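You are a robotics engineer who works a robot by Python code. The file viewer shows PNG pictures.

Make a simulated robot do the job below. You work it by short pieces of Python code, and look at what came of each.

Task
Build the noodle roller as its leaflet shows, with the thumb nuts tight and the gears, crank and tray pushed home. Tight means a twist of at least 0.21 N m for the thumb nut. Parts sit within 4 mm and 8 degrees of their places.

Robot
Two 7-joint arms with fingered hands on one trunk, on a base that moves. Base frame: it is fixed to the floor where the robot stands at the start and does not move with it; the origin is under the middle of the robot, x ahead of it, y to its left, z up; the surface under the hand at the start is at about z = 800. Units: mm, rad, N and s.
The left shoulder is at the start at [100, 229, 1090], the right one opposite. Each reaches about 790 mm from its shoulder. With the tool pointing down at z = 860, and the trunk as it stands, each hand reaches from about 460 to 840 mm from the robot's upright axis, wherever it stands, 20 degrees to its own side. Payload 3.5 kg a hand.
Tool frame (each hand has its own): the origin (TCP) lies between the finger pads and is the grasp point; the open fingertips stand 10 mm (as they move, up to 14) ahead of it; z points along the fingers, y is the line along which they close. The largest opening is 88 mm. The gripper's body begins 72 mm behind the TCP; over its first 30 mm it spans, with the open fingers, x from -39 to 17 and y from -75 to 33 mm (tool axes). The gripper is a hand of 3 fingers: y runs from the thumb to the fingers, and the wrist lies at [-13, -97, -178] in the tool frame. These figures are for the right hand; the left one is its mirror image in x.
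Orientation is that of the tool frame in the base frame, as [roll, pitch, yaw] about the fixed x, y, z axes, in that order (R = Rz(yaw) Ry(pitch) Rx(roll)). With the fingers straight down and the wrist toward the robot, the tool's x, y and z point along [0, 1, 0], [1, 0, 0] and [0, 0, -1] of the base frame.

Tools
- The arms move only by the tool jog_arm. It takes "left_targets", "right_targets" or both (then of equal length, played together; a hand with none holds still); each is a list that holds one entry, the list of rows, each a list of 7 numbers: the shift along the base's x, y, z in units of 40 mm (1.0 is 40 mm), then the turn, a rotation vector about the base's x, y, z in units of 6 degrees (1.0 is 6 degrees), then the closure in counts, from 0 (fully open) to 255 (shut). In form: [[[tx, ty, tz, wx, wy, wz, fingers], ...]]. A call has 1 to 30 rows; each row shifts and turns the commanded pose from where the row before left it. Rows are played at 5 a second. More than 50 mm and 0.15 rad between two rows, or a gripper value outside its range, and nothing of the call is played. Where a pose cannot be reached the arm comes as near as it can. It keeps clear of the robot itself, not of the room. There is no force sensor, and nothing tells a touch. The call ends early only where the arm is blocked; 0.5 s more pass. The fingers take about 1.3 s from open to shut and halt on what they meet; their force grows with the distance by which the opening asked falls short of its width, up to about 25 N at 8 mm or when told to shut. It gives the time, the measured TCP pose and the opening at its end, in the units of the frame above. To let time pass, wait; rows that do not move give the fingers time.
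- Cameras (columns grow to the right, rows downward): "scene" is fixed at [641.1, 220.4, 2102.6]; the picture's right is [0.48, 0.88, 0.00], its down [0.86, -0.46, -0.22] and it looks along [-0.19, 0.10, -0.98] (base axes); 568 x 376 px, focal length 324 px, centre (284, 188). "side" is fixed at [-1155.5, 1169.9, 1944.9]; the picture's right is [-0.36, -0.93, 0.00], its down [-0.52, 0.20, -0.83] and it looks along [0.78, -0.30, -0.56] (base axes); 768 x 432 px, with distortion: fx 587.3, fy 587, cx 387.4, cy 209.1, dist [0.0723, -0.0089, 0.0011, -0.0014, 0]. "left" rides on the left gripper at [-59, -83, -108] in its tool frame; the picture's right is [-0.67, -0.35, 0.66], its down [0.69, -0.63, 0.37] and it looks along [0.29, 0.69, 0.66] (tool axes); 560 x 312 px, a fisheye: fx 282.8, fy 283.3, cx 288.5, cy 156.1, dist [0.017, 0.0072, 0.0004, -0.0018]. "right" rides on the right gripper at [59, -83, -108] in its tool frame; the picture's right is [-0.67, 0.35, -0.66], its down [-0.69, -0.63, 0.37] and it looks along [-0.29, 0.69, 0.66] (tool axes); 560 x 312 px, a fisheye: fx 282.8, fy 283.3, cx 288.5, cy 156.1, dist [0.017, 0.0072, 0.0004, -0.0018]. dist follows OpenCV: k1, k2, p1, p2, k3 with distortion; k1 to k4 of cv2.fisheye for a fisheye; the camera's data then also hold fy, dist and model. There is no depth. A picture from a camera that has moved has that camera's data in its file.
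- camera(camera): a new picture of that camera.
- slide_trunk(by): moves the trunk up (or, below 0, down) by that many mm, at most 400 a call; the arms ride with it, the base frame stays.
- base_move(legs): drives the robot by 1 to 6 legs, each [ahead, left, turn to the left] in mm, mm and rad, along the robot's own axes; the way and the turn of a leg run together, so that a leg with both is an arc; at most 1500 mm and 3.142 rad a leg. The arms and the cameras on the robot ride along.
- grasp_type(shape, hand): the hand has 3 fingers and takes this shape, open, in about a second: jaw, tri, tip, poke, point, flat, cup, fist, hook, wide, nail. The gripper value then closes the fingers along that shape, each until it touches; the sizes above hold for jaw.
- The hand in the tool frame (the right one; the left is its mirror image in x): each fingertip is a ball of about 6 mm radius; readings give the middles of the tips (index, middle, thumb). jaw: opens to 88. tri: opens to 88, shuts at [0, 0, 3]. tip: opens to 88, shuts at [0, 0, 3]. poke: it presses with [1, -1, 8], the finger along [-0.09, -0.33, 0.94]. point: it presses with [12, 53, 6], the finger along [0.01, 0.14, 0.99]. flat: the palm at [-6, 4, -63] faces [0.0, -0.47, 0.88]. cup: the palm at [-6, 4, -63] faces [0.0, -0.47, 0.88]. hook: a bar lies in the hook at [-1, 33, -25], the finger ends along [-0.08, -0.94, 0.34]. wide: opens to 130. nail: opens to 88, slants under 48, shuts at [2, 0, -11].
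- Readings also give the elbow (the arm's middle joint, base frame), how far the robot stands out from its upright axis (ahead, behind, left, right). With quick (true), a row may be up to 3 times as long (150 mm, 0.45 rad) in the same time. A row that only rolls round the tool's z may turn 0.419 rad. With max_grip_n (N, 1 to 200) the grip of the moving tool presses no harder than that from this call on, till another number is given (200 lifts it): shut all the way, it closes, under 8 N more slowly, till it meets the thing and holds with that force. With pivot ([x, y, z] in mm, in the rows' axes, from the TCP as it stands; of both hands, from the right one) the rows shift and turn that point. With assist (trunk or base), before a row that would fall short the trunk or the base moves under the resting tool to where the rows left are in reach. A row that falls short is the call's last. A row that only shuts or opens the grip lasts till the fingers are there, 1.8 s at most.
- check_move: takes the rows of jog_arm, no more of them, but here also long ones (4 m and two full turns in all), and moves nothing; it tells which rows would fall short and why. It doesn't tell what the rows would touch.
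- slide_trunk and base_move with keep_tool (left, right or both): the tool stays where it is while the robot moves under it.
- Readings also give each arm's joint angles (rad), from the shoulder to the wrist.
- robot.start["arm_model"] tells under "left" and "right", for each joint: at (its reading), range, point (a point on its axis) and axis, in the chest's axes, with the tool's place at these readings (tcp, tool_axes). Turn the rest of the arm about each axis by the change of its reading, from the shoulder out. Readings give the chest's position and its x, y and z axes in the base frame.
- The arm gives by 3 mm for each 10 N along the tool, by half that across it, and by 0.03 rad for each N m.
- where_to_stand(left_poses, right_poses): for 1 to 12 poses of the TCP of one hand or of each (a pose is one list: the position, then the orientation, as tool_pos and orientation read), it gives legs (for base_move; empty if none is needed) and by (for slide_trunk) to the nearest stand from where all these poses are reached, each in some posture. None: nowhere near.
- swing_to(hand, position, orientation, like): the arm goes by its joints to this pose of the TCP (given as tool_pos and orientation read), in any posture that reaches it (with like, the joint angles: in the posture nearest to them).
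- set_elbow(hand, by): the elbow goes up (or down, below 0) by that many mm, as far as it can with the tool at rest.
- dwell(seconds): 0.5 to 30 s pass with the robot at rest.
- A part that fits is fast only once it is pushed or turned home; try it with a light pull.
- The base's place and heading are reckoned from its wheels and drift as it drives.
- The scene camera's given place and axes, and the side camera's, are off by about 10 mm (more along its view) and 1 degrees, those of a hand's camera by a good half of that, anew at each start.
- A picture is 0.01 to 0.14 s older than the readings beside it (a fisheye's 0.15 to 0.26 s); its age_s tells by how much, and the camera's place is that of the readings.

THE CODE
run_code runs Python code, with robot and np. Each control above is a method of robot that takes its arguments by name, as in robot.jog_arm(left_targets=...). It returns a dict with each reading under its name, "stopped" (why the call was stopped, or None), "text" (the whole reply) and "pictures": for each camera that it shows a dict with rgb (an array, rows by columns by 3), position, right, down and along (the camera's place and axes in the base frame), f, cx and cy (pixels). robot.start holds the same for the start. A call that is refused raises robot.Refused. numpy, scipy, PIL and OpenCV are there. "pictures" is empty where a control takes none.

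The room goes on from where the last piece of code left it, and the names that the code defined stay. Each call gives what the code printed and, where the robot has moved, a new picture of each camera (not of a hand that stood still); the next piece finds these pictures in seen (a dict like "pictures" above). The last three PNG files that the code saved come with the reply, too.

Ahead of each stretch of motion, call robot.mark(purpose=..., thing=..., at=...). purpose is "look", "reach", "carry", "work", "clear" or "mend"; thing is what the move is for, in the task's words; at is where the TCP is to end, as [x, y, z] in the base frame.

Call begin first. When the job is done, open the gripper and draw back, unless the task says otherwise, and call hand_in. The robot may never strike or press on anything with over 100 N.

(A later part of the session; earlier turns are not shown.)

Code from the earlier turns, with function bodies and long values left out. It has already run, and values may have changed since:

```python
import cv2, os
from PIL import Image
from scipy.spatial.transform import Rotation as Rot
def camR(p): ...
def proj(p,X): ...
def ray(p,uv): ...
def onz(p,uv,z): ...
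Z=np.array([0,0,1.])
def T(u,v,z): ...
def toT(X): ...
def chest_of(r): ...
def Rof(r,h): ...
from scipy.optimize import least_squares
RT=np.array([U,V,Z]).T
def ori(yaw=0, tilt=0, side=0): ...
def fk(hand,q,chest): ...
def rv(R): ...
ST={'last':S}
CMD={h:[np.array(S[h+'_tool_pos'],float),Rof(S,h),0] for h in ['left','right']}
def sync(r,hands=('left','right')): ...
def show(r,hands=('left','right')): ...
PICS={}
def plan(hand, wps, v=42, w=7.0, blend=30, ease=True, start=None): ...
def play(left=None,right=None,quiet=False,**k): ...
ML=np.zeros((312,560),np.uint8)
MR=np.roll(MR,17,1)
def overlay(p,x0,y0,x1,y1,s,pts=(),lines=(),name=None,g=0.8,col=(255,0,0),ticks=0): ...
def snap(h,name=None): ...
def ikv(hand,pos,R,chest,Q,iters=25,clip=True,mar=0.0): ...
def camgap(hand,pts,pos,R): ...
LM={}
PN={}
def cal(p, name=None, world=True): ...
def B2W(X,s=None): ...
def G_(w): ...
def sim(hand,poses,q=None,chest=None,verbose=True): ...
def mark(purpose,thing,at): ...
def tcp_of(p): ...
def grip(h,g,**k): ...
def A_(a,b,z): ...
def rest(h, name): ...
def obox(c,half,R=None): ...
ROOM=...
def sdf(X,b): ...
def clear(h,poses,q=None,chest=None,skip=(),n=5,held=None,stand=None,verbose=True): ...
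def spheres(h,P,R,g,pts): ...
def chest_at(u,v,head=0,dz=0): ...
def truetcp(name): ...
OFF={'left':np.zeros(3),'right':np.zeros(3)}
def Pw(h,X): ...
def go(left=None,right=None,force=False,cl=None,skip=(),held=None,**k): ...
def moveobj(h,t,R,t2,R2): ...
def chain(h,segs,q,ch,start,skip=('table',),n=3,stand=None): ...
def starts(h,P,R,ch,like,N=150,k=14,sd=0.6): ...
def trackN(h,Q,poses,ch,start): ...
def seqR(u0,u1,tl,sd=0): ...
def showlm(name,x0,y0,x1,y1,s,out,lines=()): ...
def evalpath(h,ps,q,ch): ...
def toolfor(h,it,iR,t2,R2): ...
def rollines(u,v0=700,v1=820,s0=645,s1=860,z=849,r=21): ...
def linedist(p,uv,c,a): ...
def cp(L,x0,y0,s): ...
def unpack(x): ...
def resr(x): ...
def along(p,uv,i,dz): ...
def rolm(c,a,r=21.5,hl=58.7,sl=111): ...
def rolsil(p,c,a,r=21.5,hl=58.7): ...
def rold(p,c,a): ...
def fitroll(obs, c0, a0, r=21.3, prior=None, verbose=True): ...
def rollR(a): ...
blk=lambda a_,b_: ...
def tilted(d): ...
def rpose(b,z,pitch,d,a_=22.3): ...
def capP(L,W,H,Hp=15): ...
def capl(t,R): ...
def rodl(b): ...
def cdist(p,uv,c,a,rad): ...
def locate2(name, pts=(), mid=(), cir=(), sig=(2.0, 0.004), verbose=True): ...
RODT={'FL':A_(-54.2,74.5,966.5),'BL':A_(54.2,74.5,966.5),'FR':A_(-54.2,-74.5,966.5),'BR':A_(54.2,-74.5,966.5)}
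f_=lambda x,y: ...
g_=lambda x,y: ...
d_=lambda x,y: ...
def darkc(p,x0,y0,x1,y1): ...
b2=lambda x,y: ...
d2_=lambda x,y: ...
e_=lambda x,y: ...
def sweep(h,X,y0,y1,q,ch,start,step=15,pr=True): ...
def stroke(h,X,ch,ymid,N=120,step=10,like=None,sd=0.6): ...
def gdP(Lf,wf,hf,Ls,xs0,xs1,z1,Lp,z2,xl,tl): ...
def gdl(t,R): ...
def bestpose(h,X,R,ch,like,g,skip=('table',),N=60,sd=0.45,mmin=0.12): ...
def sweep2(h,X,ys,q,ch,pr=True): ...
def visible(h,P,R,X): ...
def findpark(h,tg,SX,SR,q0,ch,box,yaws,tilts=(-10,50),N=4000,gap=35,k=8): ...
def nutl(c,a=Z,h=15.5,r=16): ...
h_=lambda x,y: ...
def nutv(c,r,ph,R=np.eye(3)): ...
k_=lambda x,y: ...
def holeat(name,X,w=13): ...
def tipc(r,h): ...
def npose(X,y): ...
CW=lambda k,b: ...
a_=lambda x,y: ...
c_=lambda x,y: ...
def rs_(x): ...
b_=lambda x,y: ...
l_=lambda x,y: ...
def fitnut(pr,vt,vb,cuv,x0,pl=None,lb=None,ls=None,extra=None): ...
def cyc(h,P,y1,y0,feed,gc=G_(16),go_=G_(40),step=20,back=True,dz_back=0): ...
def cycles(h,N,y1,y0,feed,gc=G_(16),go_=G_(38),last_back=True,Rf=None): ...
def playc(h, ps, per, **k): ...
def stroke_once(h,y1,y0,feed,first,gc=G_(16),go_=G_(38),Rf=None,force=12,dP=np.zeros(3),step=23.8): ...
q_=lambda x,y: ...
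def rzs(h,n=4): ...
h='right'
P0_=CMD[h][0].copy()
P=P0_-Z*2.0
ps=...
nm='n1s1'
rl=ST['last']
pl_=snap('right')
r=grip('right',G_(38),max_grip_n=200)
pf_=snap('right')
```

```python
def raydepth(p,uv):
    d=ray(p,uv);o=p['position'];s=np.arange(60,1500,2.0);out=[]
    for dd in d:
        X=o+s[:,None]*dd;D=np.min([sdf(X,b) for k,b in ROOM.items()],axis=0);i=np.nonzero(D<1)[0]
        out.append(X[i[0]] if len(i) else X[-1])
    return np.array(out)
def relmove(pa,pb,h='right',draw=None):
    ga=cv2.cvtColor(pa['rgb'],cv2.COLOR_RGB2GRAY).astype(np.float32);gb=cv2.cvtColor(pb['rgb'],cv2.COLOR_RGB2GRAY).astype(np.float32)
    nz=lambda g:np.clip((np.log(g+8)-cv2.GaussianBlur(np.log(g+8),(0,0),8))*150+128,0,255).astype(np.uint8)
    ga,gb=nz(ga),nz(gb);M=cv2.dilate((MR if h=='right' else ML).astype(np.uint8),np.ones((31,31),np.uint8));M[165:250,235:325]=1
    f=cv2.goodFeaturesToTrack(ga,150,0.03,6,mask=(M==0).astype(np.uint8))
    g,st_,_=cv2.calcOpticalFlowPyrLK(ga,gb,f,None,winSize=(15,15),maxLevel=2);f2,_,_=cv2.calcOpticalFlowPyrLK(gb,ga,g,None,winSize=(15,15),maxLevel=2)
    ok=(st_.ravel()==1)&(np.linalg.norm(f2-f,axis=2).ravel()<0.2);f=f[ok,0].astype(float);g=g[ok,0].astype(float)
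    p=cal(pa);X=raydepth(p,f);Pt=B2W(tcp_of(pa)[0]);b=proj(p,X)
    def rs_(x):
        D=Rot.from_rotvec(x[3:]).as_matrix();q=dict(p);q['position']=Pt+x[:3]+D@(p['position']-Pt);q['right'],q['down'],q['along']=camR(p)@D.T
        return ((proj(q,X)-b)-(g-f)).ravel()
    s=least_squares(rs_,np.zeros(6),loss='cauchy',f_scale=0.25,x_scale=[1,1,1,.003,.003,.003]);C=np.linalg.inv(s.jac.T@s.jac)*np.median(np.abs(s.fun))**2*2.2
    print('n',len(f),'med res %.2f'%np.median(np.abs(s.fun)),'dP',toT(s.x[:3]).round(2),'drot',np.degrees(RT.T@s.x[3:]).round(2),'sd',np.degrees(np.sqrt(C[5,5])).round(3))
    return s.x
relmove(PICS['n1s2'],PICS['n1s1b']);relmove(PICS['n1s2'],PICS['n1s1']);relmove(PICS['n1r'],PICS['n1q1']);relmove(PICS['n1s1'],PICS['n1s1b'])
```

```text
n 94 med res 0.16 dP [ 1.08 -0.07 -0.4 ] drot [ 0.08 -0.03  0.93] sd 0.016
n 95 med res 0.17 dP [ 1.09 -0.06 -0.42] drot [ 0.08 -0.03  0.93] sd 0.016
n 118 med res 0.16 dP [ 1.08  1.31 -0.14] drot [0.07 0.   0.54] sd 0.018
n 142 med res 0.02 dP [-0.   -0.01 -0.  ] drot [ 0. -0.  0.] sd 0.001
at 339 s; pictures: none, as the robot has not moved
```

```python
ROOM['nutBR']=obox(A_(54.2,-74.5,953.5),[14,14,7.5])
def trunk_track(h,q,P,R,u,v,head,dz0,dz1):
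    for dz in np.linspace(dz0,dz1,10)[1:]:
        Q,e,pts=ikv(h,P,R,chest_at(u,v,head,dz),np.array([q]),6,False);q=Q[0]
    return q,e[0],pts[0]
print(chest_at(-34,129.3,-0.14,120)[0],chest_of(ST['last'])[0],toT(np.r_[ST['last']['robot x, y, heading'][:2],0]))
X2=LM['n2']*[1,1,0]+Z*812
ch=chest_of(ST['last']);P=CMD['right'][0]
ps1=plan('right',[(P+Z*45,ori(-8),G_(40)),(T(440,10,1030),ori(5),G_(42))],v=30);ok,q1=sim('right',ps1);clear('right',ps1)
XF=RODT['FR']*[1,1,0]
for dz in(190,220,250):
    print('---',dz);ch2=chest_at(-34,129.3,-0.14,dz)
    q,e,pts=trunk_track('right',q1,*ps1[-1][:2],-34,129.3,-0.14,120,dz)
    segs=[('reach',[(T(340,-5,985),ori(8),G_(42)),(X2+T(8,0,110),ori(8),G_(42)),(X2,ori(8),G_(41))]),('carry',[(X2+Z*60,ori(8),G_(24)),(T(330,-5,985),ori(20),G_(24)),(XF+T(-15,-10,1020),ori(100),G_(24)),(XF+Z*995,ori(135),G_(24))])]
    q,st=chain('right',segs,q,ch2,list(ps1[-1]),n=4)
    o,SP=sweep2('right',XF+Z*962,[135,150,165,150,135,110,85,60,35,10,-15,-40,-55,-70,-85],q,ch2)
```

```text
[ -60.93297216  116.26875855 1190.46      ] [ -75.3  113.  1196.2] [-33.93426669 129.3057831    0.        ]
right ok rows 7 min margin 0.38 j4 row 6 err 0.0 camgap 100 max dq 0.13 elbow zmin 1261 end elb [ 259. -266. 1310.] q [ 1.86  1.07 -1.73  2.13  1.39 -1.28  1.93]
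  clear: [('nutBR', (8, 'fing', 0)), ('rod54-74', (15, 'fing', 0)), ('capR', (20, 'thumb', 0)), ('pinR', (20, 'thumb', 0)), ('rollR2', (25, 'thumb', 0))]
--- 190
reach: right NOT OK rows 9 min margin 0.06 j4 row 4 err 0.0 camgap 100 max dq 0.12 elbow zmin 1157 end elb [ 251. -258. 1157.] q [ 1.11  0.77 -2.05  2.15  0.44 -1.53  2.55]
  clear: [('posts', (38, 'palm', 7)), ('rod-54-74', (51, 'fing', 1)), ('postpins', (51, 'palm', 6)), ('rack', (53, 'fing', 8))]
carry: right NOT OK rows 22 min margin 0.01 j3 row 15 err 0.1 camgap 100 max dq 0.21 elbow zmin 1171 end elb [ 311.  -93. 1354.] q [ 1.94  0.41 -2.52  1.16 -0.17  1.35  0.46]
  clear: [('rod-54-74', (22, 'thumb', 21)), ('posts', (38, 'palm', 0)), ('capR', (40, 'thumb', 21)), ('pinR', (44, 'thumb', 21))]
135 0.05 3 0.0 100 [ 316.  -91. 1327.] [ 1.86  0.38 -2.52  1.11 -0.17  1.32  0.45] (22, 'frameR', 'thumb')
150 0.05 3 0.0 100 [ 316.  -72. 1311.] [ 1.83  0.3  -2.52  0.97 -0.34  1.54  0.23] (21, 'frameR', 'thumb')
165 0.04 3 0.0 100 [ 315.  -52. 1298.] [ 1.81  0.22 -2.53  0.86 -0.51  1.72  0.  ] (18, 'pinR', 'thumb')
150 0.05 3 0.0 100 [ 316.  -72. 1311.] [ 1.83  0.3  -2.51  0.97 -0.35  1.54  0.24] (21, 'frameR', 'thumb')
135 0.06 3 0.0 100 [ 316.  -92. 1327.] [ 1.86  0.38 -2.51  1.11 -0.18  1.32  0.45] (22, 'frameR', 'thumb')
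110 0.06 3 0.0 100 [ 311. -120. 1352.] [ 1.91  0.49 -2.51  1.35  0.12  0.92  0.76] (21, 'rollF', 'fing')
85 0.09 3 0.0 100 [ 304. -147. 1369.] [ 1.94  0.6  -2.47  1.57  0.44  0.49  0.98] (16, 'rollF', 'fing')
60 0.28 3 0.0 100 [ 296. -190. 1360.] [ 1.87  0.75 -2.28  1.77  0.77 -0.05  1.16] (12, 'rollF2', 'fing')
35 0.59 3 0.0 100 [ 291. -228. 1317.] [ 1.67  0.84 -1.97  1.9   0.86 -0.66  1.57] (12, 'rollF2', 'fing')
10 0.57 4 0.0 100 [ 300. -211. 1301.] [ 1.63  0.77 -1.88  1.94  0.99 -1.13  2.09] (12, 'rollF2', 'fing')
-15 0.45 7 0.0 100 [ 311. -173. 1298.] [ 1.65  0.65 -1.87  1.88  1.27 -1.48  2.55] (14, 'pinR', 'fing')
-40 0.07 7 0.0 100 [ 318. -130. 1301.] [ 1.7   0.51 -1.88  1.74  1.62 -1.7   2.94] (21, 'frameR', 'fing')
-55 -0.12 7 0.0 100 [ 319. -106. 1303.] [ 1.73  0.44 -1.9   1.62  1.83 -1.77  3.12] (22, 'frameR', 'fing')
-70 -0.27 7 0.0 100 [ 318.  -85. 1303.] [ 1.75  0.37 -1.93  1.49  2.04 -1.83  3.27] (24, 'frameR', 'fing')
-85 -0.4 7 0.0 100 [ 317.  -68. 1301.] [ 1.77  0.31 -1.96  1.35  2.25 -1.87  3.41] (22, 'rollF', 'thumb')
--- 220
reach: right ok rows 9 min margin 0.16 j4 row 4 err 0.0 camgap 100 max dq 0.12 elbow zmin 1169 end elb [ 235. -253. 1169.] q [ 1.02  0.73 -2.04  2.02  0.37 -1.44  2.51]
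  clear: [('posts', (38, 'palm', 7)), ('rod-54-74', (51, 'fing', 1)), ('postpins', (51, 'palm', 6)), ('rack', (53, 'fing', 8))]
carry: right ok rows 22 min margin 0.12 j3 row 15 err 0.1 camgap 100 max dq 0.18 elbow zmin 1183 end elb [ 309. -101. 1347.] q [ 1.78  0.4  -2.41  1.05 -0.3   1.36  0.5 ]
  clear: [('rod-54-74', (22, 'thumb', 21)), ('posts', (38, 'palm', 0)), ('capR', (40, 'thumb', 21)), ('pinR', (44, 'thumb', 21))]
135 0.15 3 0.0 100 [ 311.  -97. 1319.] [ 1.7   0.35 -2.42  0.97 -0.31  1.35  0.49] (22, 'frameR', 'thumb')
150 0.13 3 0.0 100 [ 309.  -74. 1301.] [ 1.67  0.26 -2.44  0.81 -0.47  1.59  0.24] (21, 'frameR', 'thumb')
165 0.09 3 0.0 100 [ 305.  -51. 1283.] [ 1.64  0.17 -2.47  0.66 -0.63  1.8  -0.02] (18, 'pinR', 'thumb')
150 0.13 3 0.0 100 [ 309.  -74. 1301.] [ 1.67  0.26 -2.43  0.81 -0.47  1.59  0.25] (21, 'frameR', 'thumb')
135 0.16 3 0.0 100 [ 311.  -98. 1318.] [ 1.7   0.36 -2.41  0.97 -0.32  1.35  0.49] (22, 'frameR', 'thumb')
110 0.17 3 0.0 100 [ 308. -132. 1344.] [ 1.75  0.49 -2.39  1.23 -0.05  0.92  0.84] (21, 'rollF', 'fing')
85 0.2 3 0.0 100 [ 302. -158. 1363.] [ 1.78  0.6  -2.37  1.47  0.24  0.46  1.12] (16, 'rollF', 'fing')
60 0.3 3 0.0 100 [ 295. -185. 1363.] [ 1.75  0.69 -2.26  1.67  0.53 -0.03  1.35] (12, 'rollF2', 'fing')
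35 0.5 3 0.0 100 [ 291. -208. 1338.] [ 1.64  0.75 -2.06  1.81  0.72 -0.58  1.68] (12, 'rollF2', 'fing')
10 0.6 3 0.0 100 [ 297. -195. 1321.] [ 1.59  0.7  -1.96  1.85  0.91 -1.05  2.12] (12, 'rollF2', 'fing')
-15 0.46 7 0.0 100 [ 306. -161. 1314.] [ 1.59  0.58 -1.93  1.79  1.2  -1.4   2.54] (14, 'pinR', 'fing')
-40 0.1 7 0.0 100 [ 310. -122. 1311.] [ 1.62  0.45 -1.92  1.65  1.55 -1.64  2.9 ] (21, 'frameR', 'fing')
-55 -0.08 7 0.0 100 [ 311.  -99. 1310.] [ 1.64  0.38 -1.93  1.53  1.76 -1.72  3.08] (22, 'frameR', 'fing')
-70 -0.23 7 0.0 100 [ 310.  -79. 1308.] [ 1.65  0.31 -1.94  1.39  1.98 -1.79  3.23] (24, 'frameR', 'fing')
-85 -0.36 7 0.0 100 [ 308.  -62. 1303.] [ 1.66  0.25 -1.96  1.24  2.19 -1.85  3.36] (22, 'rollF', 'thumb')
--- 250
reach: right ok rows 9 min margin 0.27 j4 row 4 err 0.0 camgap 100 max dq 0.13 elbow zmin 1182 end elb [ 219. -246. 1182.] q [ 0.94  0.68 -2.03  1.88  0.3  -1.35  2.48]
  clear: [('posts', (38, 'palm', 7)), ('rod-54-74', (51, 'fing', 1)), ('postpins', (51, 'palm', 6)), ('rack', (53, 'fing', 8))]
carry: right ok rows 22 min margin 0.22 j3 row 14 err 0.0 camgap 99 max dq 0.17 elbow zmin 1196 end elb [ 302. -101. 1338.] q [ 1.63  0.35 -2.34  0.89 -0.42  1.41  0.51]
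  clear: [('rod-54-74', (22, 'thumb', 21)), ('posts', (38, 'palm', 0)), ('capR', (40, 'thumb', 21)), ('pinR', (44, 'thumb', 21))]
135 0.23 3 0.0 99 [ 299.  -93. 1306.] [ 1.54  0.3  -2.34  0.78 -0.43  1.42  0.48] (22, 'frameR', 'thumb')
150 0.18 3 0.0 99 [ 293.  -65. 1281.] [ 1.5   0.18 -2.39  0.55 -0.59  1.71  0.19] (21, 'frameR', 'thumb')
165 0.06 3 1.4 99 [ 273.  -31. 1235.] [ 1.39  0.01 -2.5   0.18 -0.81  2.1  -0.2 ] (18, 'pinR', 'thumb')
150 -0.2 4 0.0 93 [ 250.  -27. 1190.] [ 1.23 -0.05 -2.52 -0.17 -0.82  2.26 -0.11] (21, 'frameR', 'thumb')
135 -0.43 4 0.0 86 [ 232.  -22. 1164.] [ 1.13 -0.1  -2.47 -0.39 -0.8   2.28  0.07] (22, 'frameR', 'thumb')
110 -0.74 4 0.0 76 [ 200.    0. 1138.] [ 1.01 -0.2  -2.35 -0.71 -0.77  2.19  0.42] (21, 'rollF', 'fing')
85 -1.01 4 0.0 72 [ 169.   35. 1130.] [ 0.94 -0.33 -2.22 -0.97 -0.75  1.98  0.79] (16, 'rollF', 'fing')
60 -1.22 4 0.0 77 [ 138.   74. 1137.] [ 0.91 -0.49 -2.1  -1.18 -0.73  1.69  1.18] (12, 'rollF2', 'fing')
35 -1.35 4 0.0 90 [ 108.  108. 1153.] [ 0.91 -0.65 -2.02 -1.31 -0.75  1.34  1.63] (12, 'rollF2', 'fing')
10 -1.39 4 0.0 100 [  84.  134. 1174.] [ 0.94 -0.78 -1.95 -1.36 -0.91  0.99  2.21] (12, 'rollF2', 'fing')
-15 -1.33 4 0.0 100 [  73.  148. 1192.] [ 1.01 -0.85 -1.87 -1.3  -1.37  0.81  3.01] (14, 'pinR', 'fing')
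-40 -1.18 4 0.1 100 [  78.  147. 1193.] [ 1.05 -0.84 -1.9  -1.15 -1.89  1.    3.74] (21, 'frameR', 'fing')
-55 -1.06 4 0.0 100 [  92.  141. 1190.] [ 1.07 -0.79 -1.93 -1.03 -2.08  1.24  4.02] (22, 'frameR', 'fing')
-70 -1.22 7 0.0 100 [ 112.  131. 1189.] [ 1.12 -0.72 -1.94 -0.88 -2.2   1.49  4.23] (24, 'frameR', 'fing')
-85 -1.39 7 0.0 100 [ 138.  119. 1191.] [ 1.17 -0.64 -1.93 -0.72 -2.28  1.75  4.39] (22, 'rollF', 'thumb')
at 339 s; pictures: none, as the robot has not moved
```

```python
def findpost(h,start,wps,ch,like,N=300,sd=0.5,k=40,ez=985):
    Q0=starts(h,start[0],start[1],ch,like,N=N,k=k,sd=sd);ps=plan(h,wps,start=list(start))
    Q,M,E,CG,EZ,JM=trackN(h,Q0,ps,ch,start);sc=np.minimum.reduce([M,(CG-50)/50,(EZ-ez)/100,1-E])
    for i in np.argsort(-sc)[:4]: print('sc %.2f marg %.2f j%d@%d/%d cg %.0f ez %.0f'%(sc[i],M[i],*JM[i],len(ps),CG[i],EZ[i]),Q0[i].round(2),toT(fk(h,Q0[i],ch)[2][3]).round(0) if len(fk(h,Q0[i],ch))>2 else '')
    return Q0[sc.argmax()]
for dz in(220,250):
  ch2=chest_at(-44,129.3,-0.14,dz);ch2=(ch2[0]+Z*6,ch2[1])
  for y1,y0 in((140,-75),(130,-60)):
    print(dz,y1,y0)
    wps=[(X2,ori(8),0),(X2+Z*60,ori(8),0),(T(330,-5,985),ori(20),0),(XF+T(-15,-10,1015),ori(100),0),(XF+Z*990,ori(y1),0),(XF+Z*962,ori(y1),0),(XF+Z*962,ori((y0+y1)/2),0),(XF+Z*962,ori(y0),0)]
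    qq=findpost('right',(X2+Z*50,ori(8),0),wps,ch2,[.4,.6,-1.2,1.9,.4,-1.4,1.7])
```

```text
220 140 -75
sc 0.16 marg 0.16 j2@55/56 cg 69 ez 1049 [ 0.12  0.68 -0.9   2.14  0.36 -1.47  1.42] [  24. -280. 1052.]
sc 0.01 marg 0.01 j2@55/56 cg 60 ez 1025 [-0.05  0.51 -0.7   2.13  0.32 -1.44  1.14] [ -26. -241. 1025.]
sc -0.06 marg -0.06 j3@48/56 cg 96 ez 1231 [ 1.41  0.59 -2.35  2.14  0.5  -1.46  2.87] [ 283. -190. 1258.]
sc -0.17 marg -0.17 j2@55/56 cg 44 ez 998 [-0.23  0.21 -0.47  2.12  0.27 -1.39  0.73] [ -81. -160. 1006.]
220 130 -60
sc 0.21 marg 0.21 j2@50/51 cg 66 ez 1037 [ 0.04  0.6  -0.81  2.14  0.34 -1.46  1.3 ] [   1. -264. 1039.]
sc 0.10 marg 0.10 j7@50/51 cg 98 ez 1221 [ 1.34  0.65 -2.27  2.14  0.49 -1.46  2.78] [ 274. -211. 1247.]
sc 0.00 marg 0.00 j2@50/51 cg 53 ez 1010 [-0.15  0.37 -0.58  2.13  0.3  -1.42  0.94] [ -56. -204. 1013.]
sc -0.01 marg -0.01 j7@50/51 cg 77 ez 1075 [ 0.31  0.79 -1.12  2.15  0.39 -1.48  1.66] [  72. -301. 1082.]
250 140 -75
sc 0.21 marg 0.21 j2@55/56 cg 76 ez 1072 [ 0.09  0.63 -0.91  2.01  0.29 -1.34  1.36] [  12. -270. 1076.]
sc 0.09 marg 0.09 j2@55/56 cg 70 ez 1055 [-0.04  0.51 -0.75  2.01  0.26 -1.32  1.15] [ -26. -241. 1057.]
sc -0.10 marg -0.10 j3@48/56 cg 96 ez 1237 [ 1.29  0.57 -2.33  2.01  0.44 -1.39  2.81] [ 267. -193. 1263.]
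sc -0.10 marg -0.10 j2@55/56 cg 56 ez 1032 [-0.23  0.22 -0.48  1.99  0.22 -1.26  0.71] [ -83. -161. 1036.]
250 130 -60
sc 0.33 marg 0.33 j4@5/51 cg 78 ez 1078 [ 0.13  0.66 -0.96  2.01  0.29 -1.35  1.43] [  23. -276. 1082.]
sc 0.19 marg 0.19 j2@50/51 cg 71 ez 1056 [-0.04  0.51 -0.75  2.01  0.26 -1.32  1.16] [ -24. -242. 1058.]
sc 0.09 marg 0.09 j3@43/51 cg 97 ez 1228 [ 1.23  0.62 -2.25  2.01  0.43 -1.39  2.72] [ 257. -213. 1252.]
sc 0.04 marg 0.04 j2@50/51 cg 62 ez 1041 [-0.17  0.34 -0.58  2.    0.24 -1.28  0.89] [ -63. -196. 1042.]
at 339 s; pictures: none, as the robot has not moved
```

```python
def swingsim(h,q0,q1,ch,g=G_(42),n=16,skip=(),stand=None,held=None):
    o=[]
    for f in np.linspace(0,1,n):
        q=np.array(q0)*(1-f)+np.array(q1)*f;P,R,pts,_=fk(h,q,ch)
        nm,X,r_=spheres(h,P,R,g,pts)
        if held is not None: X=np.vstack([X,held@R.T+P]);r_=np.r_[r_,np.zeros(len(held))];nm=nm+['held']*len(held)
        X=B2W(X,stand);c=min((round(float((sdf(X,b)-r_).min())),k,nm[(sdf(X,b)-r_).argmin()]) for k,b in ROOM.items() if k not in skip)
        o.append((round(f,2),toT(B2W(P,stand)).round(0),toT(B2W(pts[3],stand)).round(0),c,round(float(camgap(h,pts,P,R)))))
    return o
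def ikq(h,P,R,ch,like):
    Q,e,pts=ikv(h,P,R,ch,np.array([like],float),25);return Q[0],e[0]
ch2=chest_at(-44,129.3,-0.14,250);ch2=(ch2[0]+Z*6,ch2[1])
ps1=plan('right',[(P+Z*45,ori(-8),G_(40)),(T(400,5,1030),ori(5),G_(42))],v=30);ok,q1=sim('right',ps1)
qa,e,pts=trunk_track('right',q1,*ps1[-1][:2],-44,129.3,-0.14,120,250);print(qa.round(2),e)
qb,e=ikq('right',X2+Z*75,ori(8),ch2,[0.2,.7,-1.0,2.05,.33,-1.4,1.5]);print(qb.round(2),e)
for a in swingsim('right',qa,qb,ch2): print(a)
ql,e,pts=trunk_track('left',ST['last']['left_joint angles'],*CMD['left'][:2],-44,129.3,-0.14,120,250);print(ql.round(2),e,toT(pts[3]))
segs=[('pick',[(X2,ori(8),G_(41))]),('carry',[(X2+Z*60,ori(8),G_(24)),(T(330,-5,985),ori(20),G_(24)),(XF+T(-15,-10,1015),ori(100),G_(24)),(XF+Z*995,ori(135),G_(24))])]
q,st=chain('right',segs,qb,ch2,[X2+Z*75,ori(8),G_(42)],n=4)
o,SP=sweep2('right',XF+Z*962,[135,145,135,110,85,60,35,10,-15,-40,-55,-70,-85],q,ch2)
nm,XL,rL=spheres('left',*CMD['left'],pts)
print([round(float((np.linalg.norm(XL[:,None]-s[0][None],axis=2)-rL[:,None]-s[1][None]).min())) for s in SP])
```

```text
right ok rows 8 min margin 0.22 j4 row 7 err 0.0 camgap 100 max dq 0.14 elbow zmin 1262 end elb [ 248. -276. 1317.] q [ 1.88  1.12 -1.75  2.29  1.38 -1.34  2.06]
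[ 1.51  0.9  -1.85  2.05  0.98 -1.21  2.13] 0.001515199928220203
[ 0.19  0.71 -0.99  2.1   0.37 -1.44  1.5 ] 0.0002912611109821696
(np.float64(0.0), array([ 400.,    5., 1036.]), array([ 252., -253., 1367.]), (69, 'rod-54-74', 'fing'), 100)
(np.float64(0.07), array([ 389.,   14., 1020.]), array([ 251., -257., 1343.]), (54, 'rod-54-74', 'fing'), 100)
(np.float64(0.13), array([ 378.,   23., 1006.]), array([ 248., -261., 1320.]), (45, 'rod-54-74', 'fing'), 100)
(np.float64(0.2), array([367.,  30., 994.]), array([ 242., -264., 1296.]), (44, 'rod-54-74', 'fing'), 100)
(np.float64(0.27), array([357.,  37., 982.]), array([ 235., -267., 1274.]), (46, 'rod-54-74', 'fing'), 100)
(np.float64(0.33), array([347.,  42., 972.]), array([ 225., -271., 1251.]), (35, 'guard', 'thumb'), 100)
(np.float64(0.4), array([338.,  46., 962.]), array([ 214., -274., 1230.]), (26, 'guard', 'thumb'), 100)
(np.float64(0.47), array([330.,  48., 954.]), array([ 201., -277., 1209.]), (21, 'guard', 'thumb'), 100)
(np.float64(0.53), array([323.,  48., 945.]), array([ 186., -280., 1189.]), (21, 'guard', 'thumb'), 100)
(np.float64(0.6), array([316.,  47., 937.]), array([ 169., -282., 1171.]), (22, 'guard', 'thumb'), 100)
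(np.float64(0.67), array([309.,  43., 929.]), array([ 150., -284., 1154.]), (20, 'guard', 'fing'), 100)
(np.float64(0.73), array([302.,  37., 921.]), array([ 130., -286., 1138.]), (20, 'guard', 'fing'), 100)
(np.float64(0.8), array([295.,  29., 913.]), array([ 109., -287., 1125.]), (24, 'guard', 'fing'), 100)
(np.float64(0.87), array([288.,  18., 905.]), array([  87., -288., 1113.]), (33, 'guard', 'fing'), 100)
(np.float64(0.93), array([280.,   5., 896.]), array([  63., -288., 1102.]), (44, 'guard', 'fing'), 100)
(np.float64(1.0), array([270., -11., 887.]), array([  39., -287., 1094.]), (54, 'postpins', 'palm'), 100)
[ 0.36  0.48 -0.36  1.65  1.3  -0.67 -0.38] 0.005982255090596781 [ 105.64019183  492.13781083 1080.4730404 ]
pick: right ok rows 3 min margin 0.48 j4 row 0 err 0.0 camgap 100 max dq 0.13 elbow zmin 1082 end elb [  36. -270. 1082.] q [ 0.18  0.65 -1.08  1.83  0.17 -1.19  1.51]
  clear: [('posts', (38, 'palm', 1)), ('postpins', (52, 'palm', 2)), ('rack', (53, 'fing', 2)), ('guard', (58, 'knuck', 2))]
carry: right ok rows 22 min margin 0.33 j4 row 4 err 0.0 camgap 78 max dq 0.21 elbow zmin 1086 end elb [ 267. -137. 1230.] q [ 1.14  0.37 -1.03  0.78  2.41 -1.91 -1.22]
  clear: [('rod-54-74', (22, 'thumb', 21)), ('posts', (38, 'palm', 0)), ('capR', (40, 'thumb', 21)), ('pinR', (44, 'thumb', 21))]
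135 0.5 5 0.0 84 [ 264. -117. 1218.] [ 1.12  0.29 -1.03  0.63  2.36 -1.88 -1.34] (22, 'frameR', 'thumb')
145 0.37 4 0.0 88 [ 267.  -78. 1229.] [ 1.19  0.18 -1.04  0.4   2.39 -2.03 -1.5 ] (21, 'frameR', 'thumb')
135 0.5 5 0.0 84 [ 264. -117. 1218.] [ 1.12  0.29 -1.04  0.63  2.36 -1.88 -1.34] (22, 'frameR', 'thumb')
110 0.66 5 0.0 86 [ 246. -182. 1203.] [ 1.01  0.48 -1.04  1.01  2.2  -1.48 -1.01] (21, 'rollF', 'fing')
85 0.94 5 0.0 97 [ 228. -226. 1200.] [ 0.93  0.62 -1.08  1.29  1.93 -1.1  -0.6 ] (16, 'rollF', 'fing')
60 1.0 4 0.1 100 [ 219. -249. 1208.] [ 0.93  0.71 -1.18  1.51  1.46 -0.85  0.08] (12, 'rollF2', 'fing')
35 0.87 4 0.0 100 [ 210. -249. 1191.] [ 0.86  0.69 -1.14  1.65  0.99 -1.02  0.88] (12, 'rollF2', 'fing')
10 0.82 4 0.0 100 [ 202. -225. 1162.] [ 0.79  0.58 -1.07  1.69  0.81 -1.41  1.47] (12, 'rollF2', 'fing')
-15 0.82 2 0.0 100 [ 198. -183. 1136.] [ 0.75  0.42 -0.98  1.63  0.79 -1.84  1.95] (14, 'pinR', 'fing')
-40 0.61 2 0.0 100 [ 189. -127. 1114.] [ 0.71  0.21 -0.84  1.47  0.81 -2.23  2.37] (21, 'frameR', 'fing')
-55 0.4 7 0.0 100 [ 183.  -88. 1109.] [ 0.7   0.07 -0.71  1.34  0.79 -2.42  2.6 ] (22, 'frameR', 'fing')
-70 0.18 7 0.0 100 [ 180.  -50. 1113.] [ 0.71 -0.07 -0.55  1.18  0.75 -2.57  2.83] (24, 'frameR', 'fing')
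-85 -0.05 7 0.0 100 [ 184.  -17. 1128.] [ 0.77 -0.18 -0.36  1.01  0.7  -2.67  3.06] (22, 'rollF', 'thumb')
[139, 140, 139, 136, 133, 134, 137, 147, 123, 81, 59, 50, 57]
at 339 s; pictures: none, as the robot has not moved
```

```python
P=CMD['right'][0]
mark('clear','thumb nut',T(470,10,1040))
go(right=plan('right',[(P+Z*45,ori(-8),G_(40)),(T(470,10,1040),ori(3),G_(42))],v=30))
mark('reach','thumb nut',X2)
r=robot.slide_trunk(by=130,keep_tool='both');ST['last']=r;show(r);print(r['stopped'])
ch=chest_of(r)
PS,RS_=T(285,-22,1000),ori(8)
qb,e=ikq('right',PS,RS_,ch,[0.25,.8,-.95,2.25,.6,-1.6,1.6]);print(qb.round(2),e)
for a in swingsim('right',r['right_joint angles'],qb,ch,n=11): print(a)
q,st=chain('right',[('down',[(X2+Z*45,ori(8),G_(42))])]+segs,qb,ch,[PS,RS_,G_(42)],n=3)
o,SP=sweep2('right',XF+Z*962,[135,85,35,-15,-55,-70],q,ch)
```

```text
right ok rows 6 min margin 0.50 j4 row 5 err 0.1 camgap 100 max dq 0.13 elbow zmin 1261 end elb [ 264. -257. 1311.] q [ 1.86  1.04 -1.71  2.01  1.45 -1.26  1.86]
  clear: [('nutBR', (8, 'fing', 0)), ('rod54-74', (15, 'fing', 0)), ('capR', (20, 'thumb', 0)), ('pinR', (20, 'thumb', 0))]
t 341.2 stopped None base [-73.6, 111.6, 0.324] chest [-76.5, 112.1, 1200.6]
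right T [ 470.4    7.4 1038.9] err [ 0.4 -2.6 -1.1] rot err [-0.04 -0.32 -0.14] w 41.2 elb [ 261. -261. 1308.] q [ 1.84  1.04 -1.71  2.02  1.43 -1.26  1.87]
t 343.8 stopped None base [-73.6, 111.6, 0.324] chest [-99.0, 104.9, 1330.5]
left T [ 489.4  238.3 1034. ] err [-0.6 -1.7 -1. ] rot err [ 0.13 -0.19 -0.01] w 38.6 elb [ 106.  489. 1083.] q [ 0.33  0.48 -0.36  1.68  1.26 -0.66 -0.37]
right T [ 470.8    7.4 1037.5] err [ 0.8 -2.6 -2.5] rot err [-0.16 -0.21 -0.14] w 41.2 elb [ 266. -236. 1365.] q [ 1.51  0.84 -1.81  1.81  1.06 -1.1   1.95]
None
[ 0.32  0.83 -0.86  2.4   0.78 -1.82  1.63] 0.00014864714041900828
(np.float64(0.0), array([ 469.,    6., 1041.]), array([ 268., -236., 1364.]), (76, 'rod-54-74', 'thumb'), 100)
(np.float64(0.1), array([ 439.,   19., 1019.]), array([ 264., -244., 1333.]), (51, 'rod-54-74', 'fing'), 100)
(np.float64(0.2), array([ 411.,   29., 1004.]), array([ 256., -253., 1303.]), (28, 'rod-54-74', 'fing'), 100)
(np.float64(0.3), array([386.,  36., 995.]), array([ 245., -262., 1274.]), (28, 'rod-54-74', 'fing'), 100)
(np.float64(0.4), array([364.,  40., 989.]), array([ 230., -270., 1246.]), (42, 'rod-54-74', 'fing'), 100)
(np.float64(0.5), array([345.,  41., 987.]), array([ 212., -278., 1221.]), (47, 'guard', 'thumb'), 100)
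(np.float64(0.6), array([330.,  37., 987.]), array([ 191., -286., 1197.]), (48, 'guard', 'thumb'), 100)
(np.float64(0.7), array([317.,  29., 989.]), array([ 168., -293., 1176.]), (51, 'guard', 'fing'), 100)
(np.float64(0.8), array([306.,  17., 992.]), array([ 142., -299., 1157.]), (56, 'guard', 'fing'), 100)
(np.float64(0.9), array([295.,  -0., 996.]), array([ 113., -305., 1142.]), (69, 'guard', 'fing'), 100)
(np.float64(1.0), array([ 285.,  -22., 1000.]), array([  83., -310., 1130.]), (74, 'postpins', 'fing'), 100)
down: right ok rows 5 min margin 0.15 j4 row 0 err 0.0 camgap 100 max dq 0.14 elbow zmin 1098 end elb [  51. -288. 1098.] q [ 0.21  0.73 -1.09  2.02  0.28 -1.35  1.57]
  clear: [('posts', (43, 'palm', 4)), ('postpins', (50, 'palm', 3)), ('guard', (58, 'knuck', 4))]
pick: right ok rows 2 min margin 0.58 j4 row 0 err 0.0 camgap 100 max dq 0.09 elbow zmin 1088 end elb [  50. -275. 1088.] q [ 0.21  0.68 -1.14  1.85  0.16 -1.2   1.58]
  clear: [('posts', (38, 'palm', 0)), ('postpins', (52, 'palm', 1)), ('rack', (53, 'fing', 1))]
carry: right ok rows 22 min margin 0.31 j4 row 4 err 0.0 camgap 80 max dq 0.22 elbow zmin 1093 end elb [ 274. -148. 1233.] q [ 1.14  0.41 -1.1   0.85  2.44 -1.85 -1.22]
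  clear: [('rod-54-74', (22, 'thumb', 21)), ('posts', (38, 'palm', 0)), ('capR', (40, 'thumb', 21))]
135 0.46 5 0.0 84 [ 270. -131. 1219.] [ 1.11  0.34 -1.1   0.73  2.4  -1.83 -1.32] (22, 'frameR', 'thumb')
85 0.91 5 0.0 99 [ 237. -232. 1211.] [ 0.96  0.66 -1.16  1.33  1.95 -1.03 -0.61] (16, 'rollF', 'fing')
35 0.83 4 0.0 100 [ 225. -253. 1212.] [ 0.93  0.74 -1.26  1.68  0.96 -0.96  0.97] (12, 'rollF2', 'fing')
-15 0.85 4 0.0 100 [ 218. -194. 1156.] [ 0.82  0.48 -1.1   1.66  0.86 -1.82  2.05] (14, 'pinR', 'fing')
-55 0.24 7 0.0 100 [ 204. -108. 1122.] [ 0.75  0.16 -0.85  1.38  1.   -2.47  2.77] (22, 'frameR', 'fing')
-70 -0.01 7 0.0 100 [ 197.  -69. 1119.] [ 0.74  0.02 -0.68  1.23  1.01 -2.67  3.02] (24, 'frameR', 'fing')
at 344 s; pictures: scene, right, side
```

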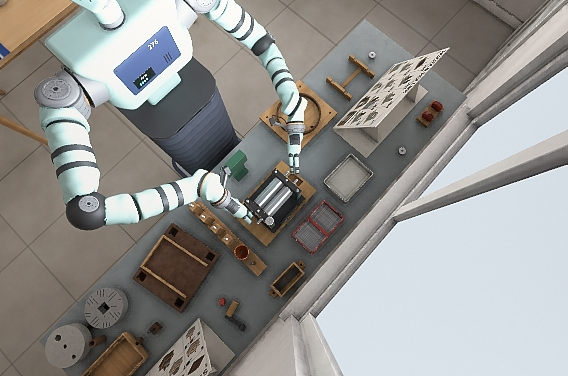

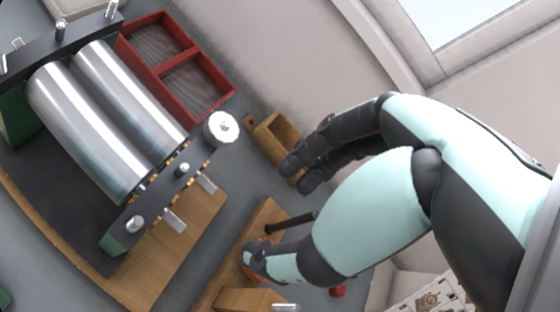

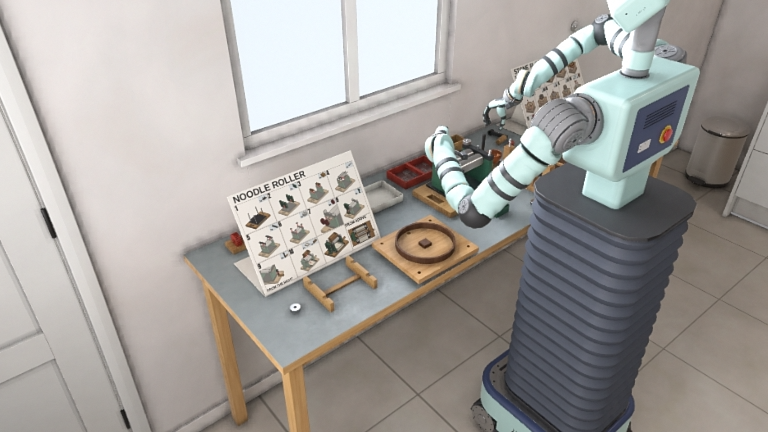

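```python
def swing(h,P,R,like,g=None):
    rpy=Rot.from_matrix(R).as_euler('xyz')
    r=robot.swing_to(hand=h,position=[float(x) for x in P],orientation=[float(x) for x in rpy],like=[float(x) for x in like]);ST['last']=r
    CMD[h][0]=np.array(P,float);CMD[h][1]=R;show(r,[h])
    if r['stopped']: print(r['text']);sync(r,[h])
    return r
CMD['left'][0]=np.array(r['left_tool_pos'])-T(-0.5,-1.9,0.8) if False else CMD['left'][0]
PS=T(305,-38,1020)
qb,e=ikq('right',PS,RS_,ch,[0.22,.78,-.72,2.35,.75,-1.8,1.45]);print(qb.round(2),e)
o=swingsim('right',r['right_joint angles'],qb,ch,n=11);print([a[3] for a in o])
q,st=chain('right',[('down',[(X2+T(3,-2,130),ori(8),G_(42)),(X2+Z*45,ori(8),G_(42))])]+segs,qb,ch,[PS,RS_,G_(42)],n=3)
o2,SP=sweep2('right',XF+Z*962,[135,85,35,-15,-55,-70],q,ch)
if min(a[3][0] for a in o)>=30 and e<0.5:
    r=swing('right',PS,RS_,qb)
    if not r['stopped']:
        OFF['right']=T(1,-2.5,-1.5)
        go(right=plan('right',[(Pw('right',X2+T(3,-2,130)),ori(8),G_(42)),(Pw('right',X2+Z*32),ori(8),G_(42))],v=34),cl=10)
        pR=rest('right','n2a')
        overlay(cal('n2a'),200,170,300,270,9,lines=nutl(LM['n2']*[1,1,0]+Z*815,Z,11,15),name='a.png',ticks=10)
```

```text
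[ 0.26  0.77 -0.66  2.39  0.89 -1.86  1.48] 0.005587744938675639
[(76, 'rod-54-74', 'thumb'), (51, 'rod-54-74', 'fing'), (33, 'rod-54-74', 'fing'), (33, 'rod-54-74', 'fing'), (45, 'rod-54-74', 'fing'), (56, 'guard', 'thumb'), (59, 'guard', 'thumb'), (68, 'guard', 'thumb'), (79, 'guard', 'fing'), (93, 'guard', 'fing'), (77, 'postpins', 'fing')]
down: right ok rows 6 min margin 0.14 j4 row 0 err 0.0 camgap 100 max dq 0.15 elbow zmin 1083 end elb [  25. -276. 1083.] q [ 0.11  0.67 -0.97  2.01  0.27 -1.33  1.44]
  clear: [('posts', (43, 'palm', 5)), ('postpins', (51, 'palm', 4)), ('guard', (58, 'knuck', 5))]
pick: right ok rows 2 min margin 0.58 j4 row 0 err 0.0 camgap 100 max dq 0.09 elbow zmin 1076 end elb [  25. -266. 1076.] q [ 0.12  0.63 -1.02  1.84  0.15 -1.18  1.45]
  clear: [('posts', (38, 'palm', 0)), ('postpins', (52, 'palm', 1)), ('rack', (53, 'fing', 1))]
carry: right ok rows 22 min margin 0.31 j4 row 4 err 0.0 camgap 77 max dq 0.20 elbow zmin 1080 end elb [ 270. -145. 1223.] q [ 1.1   0.39 -0.99  0.85  2.37 -1.92 -1.18]
  clear: [('rod-54-74', (22, 'thumb', 21)), ('posts', (38, 'palm', 0)), ('capR', (40, 'thumb', 21))]
135 0.54 5 0.0 82 [ 266. -128. 1211.] [ 1.08  0.32 -0.99  0.73  2.32 -1.89 -1.29] (22, 'frameR', 'thumb')
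85 0.99 5 0.0 97 [ 228. -228. 1191.] [ 0.89  0.62 -1.02  1.33  1.88 -1.14 -0.57] (16, 'rollF', 'fing')
35 0.83 4 0.0 100 [ 209. -250. 1183.] [ 0.82  0.69 -1.1   1.68  0.98 -1.06  0.87] (12, 'rollF2', 'fing')
-15 0.81 2 0.0 100 [ 196. -182. 1128.] [ 0.71  0.41 -0.95  1.66  0.77 -1.87  1.94] (14, 'pinR', 'fing')
-55 0.42 6 0.0 100 [ 180.  -85. 1102.] [ 0.66  0.05 -0.68  1.38  0.75 -2.45  2.58] (22, 'frameR', 'fing')
-70 0.2 7 0.0 100 [ 177.  -46. 1106.] [ 0.67 -0.09 -0.52  1.23  0.7  -2.59  2.8 ] (24, 'frameR', 'fing')
t 346.1 stopped None base [-73.6, 111.6, 0.324] chest [-101.4, 102.8, 1331.7]
right T [ 304.7  -40.3 1020.3] err [-0.3 -2.3  0.3] rot err [ 0.25 -0.11  0.35] w 41.2 elb [  71. -303. 1120.] q [ 0.25  0.77 -0.65  2.4   0.89 -1.85  1.48]
right ok rows 7 min margin 0.15 j4 row 0 err 0.0 camgap 100 max dq 0.13 elbow zmin 1081 end elb [  25. -272. 1081.] q [ 0.12  0.65 -0.99  1.96  0.23 -1.29  1.44]
  clear: [('table', (36, 'fing', 6)), ('posts', (42, 'palm', 6)), ('postpins', (54, 'palm', 5)), ('guard', (55, 'knuck', 5))]
t 347.9 stopped None base [-73.6, 111.6, 0.324] chest [-101.9, 102.9, 1331.3]
right T [269.2  -7.4 845. ] err [ 0.   0.8 -0.5] rot err [ 0.11  0.05 -0.22] w 41.2 elb [  23. -273. 1077.] q [ 0.1   0.65 -0.97  1.98  0.23 -1.3   1.43]
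right settled [269.5  -8.8 844.5] err [ 0.3 -0.6 -1. ] [ 0.03  0.03 -0.18]
at 348 s; pictures: scene, right, side, a.png
```

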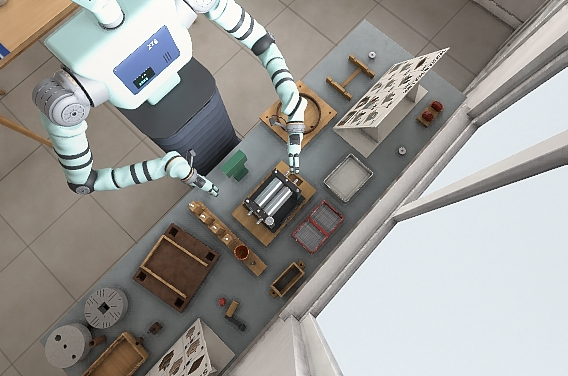

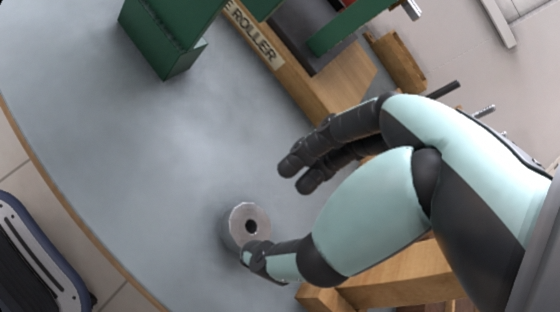

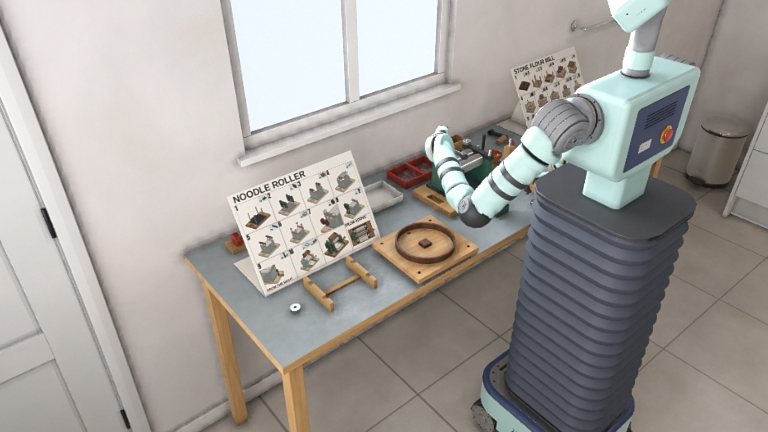

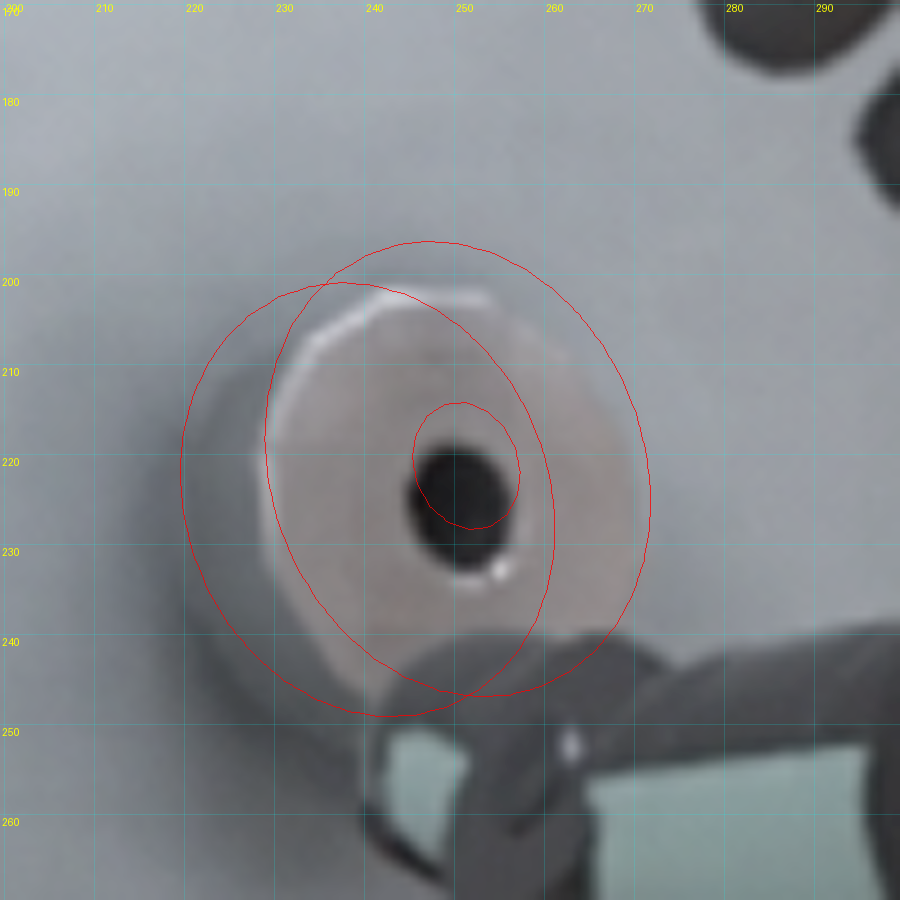

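```python
def nutrel(h,name,guess,z=814.3):
    Pt,Rt=truetcp(name);uv,ar=holeat(name,guess);c=np.ravel(onz(cal(name),uv,z));ih=Rt.T@(c-Pt);print(name,'hole',uv.round(1),round(ar),'world',toT(c).round(1),'in hand',ih.round(1));return c,ih
def nutdown(h,c,ih,name,want=np.array([-0.4,-1.2,-2.4]),g=G_(41)):
    sx=1 if h=='right' else -1;want=want*[sx,1,1]
    P,R0,_=CMD[h];tg=P+R0@(ih-want)
    go(**{h:plan(h,[(tg+Z*10,R0,g),(tg,R0,g)],v=16,blend=5)})
    rest(h,name);c,ih=nutrel(h,name,c)
    d=(ih-want)*[1,0.7,0.7];ps=[]
    if abs(d[0])>0.9 or abs(d[2])>1.2: ps=[(tg+R0@d,R0,g)];tg=tg+R0@d
    r=play(**{h:ps+[(tg,R0,255)]},max_grip_n=10);print(r[h+'_fingertips'],tipc(r,h));return r
c,ih=nutrel('right','n2a',T(268,-12.5,814.5))
r=nutdown('right',c,ih,'n2b')
pR=snap('right','n2c')
mark('carry','thumb nut',RODT['FR'])
P,R0,_=CMD['right']
r=go(right=plan('right',[(P+Z*25,R0,255)],v=12));print(r['right_fingertips'],tipc(r,'right'))
pR=rest('right','n2d')
overlay(cal('n2c'),210,165,320,270,8,name='a.png',ticks=10)
overlay(cal('n2d'),210,165,320,270,10,name='b.png',ticks=10)
```

```text
n2a hole [250.4 225.8] 122 world [268.  -12.1 814.3] in hand [-3.1 -1.9 30.2]
right ok rows 4 min margin 0.57 j4 row 0 err 0.1 camgap 100 max dq 0.04 elbow zmin 1076 end elb [  21. -265. 1076.] q [ 0.11  0.62 -1.01  1.84  0.15 -1.17  1.43]
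  clear: [('table', (4, 'fing', 3)), ('posts', (39, 'palm', 3)), ('rack', (52, 'fing', 3)), ('postpins', (52, 'palm', 3))]
t 349.2 stopped None base [-73.6, 111.6, 0.324] chest [-100.4, 104.0, 1329.6]
right T [270.  -11.8 813.6] err [ 1.1 -0.9  0.7] rot err [ 0.11  0.05 -0.22] w 41.2 elb [  22. -269. 1076.] q [ 0.11  0.63 -1.02  1.86  0.15 -1.18  1.45]
right settled [270.3 -10.6 813. ] err [1.4 0.3 0.2] [ 0.02  0.03 -0.15]
n2b hole [284.2 209.4] 147 world [269.8 -11.7 814.3] in hand [-1.  -0.6 -1.3]
t 350.5 stopped None base [-73.6, 111.6, 0.324] chest [-100.5, 104.0, 1329.6]
right T [270.1 -11.6 813.9] err [ 1.2 -0.7  1. ] rot err [ 0.11  0.05 -0.22] w 25.8 elb [  28. -268. 1076.] q [ 0.11  0.63 -1.02  1.86  0.15 -1.19  1.45]
[[4.9, 16.4, 3.9], [-8.7, 16.0, 3.1], [-0.3, -21.8, 2.3]] (array([-1.4, -2.2]), 19.6)
right ok rows 4 min margin 0.57 j4 row 3 err 0.0 camgap 100 max dq 0.03 elbow zmin 1077 end elb [  24. -273. 1080.] q [ 0.11  0.66 -0.99  1.95  0.22 -1.27  1.44]
  clear: [('table', (8, 'fing', 0)), ('posts', (39, 'palm', 3)), ('rack', (50, 'fing', 0)), ('postpins', (52, 'palm', 3))]
t 351.7 stopped None base [-73.6, 111.6, 0.324] chest [-100.5, 104.0, 1329.6]
right T [270.  -10.  837.3] err [ 1.   0.9 -0.6] rot err [ 0.11  0.05 -0.22] w 25.8 elb [  21. -272. 1082.] q [ 0.1   0.65 -0.99  1.95  0.22 -1.27  1.44]
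[[5.9, 15.9, 3.4], [-9.0, 15.6, 2.9], [0.0, -19.3, 1.9]] (array([-1.2, -1. ]), 18.3)
right settled [269.4 -11.5 837.8] err [ 0.6 -0.5 -0. ] [ 0.11 -0.01 -0.24]
at 352 s; pictures: scene, right, side, a.png, b.png
```

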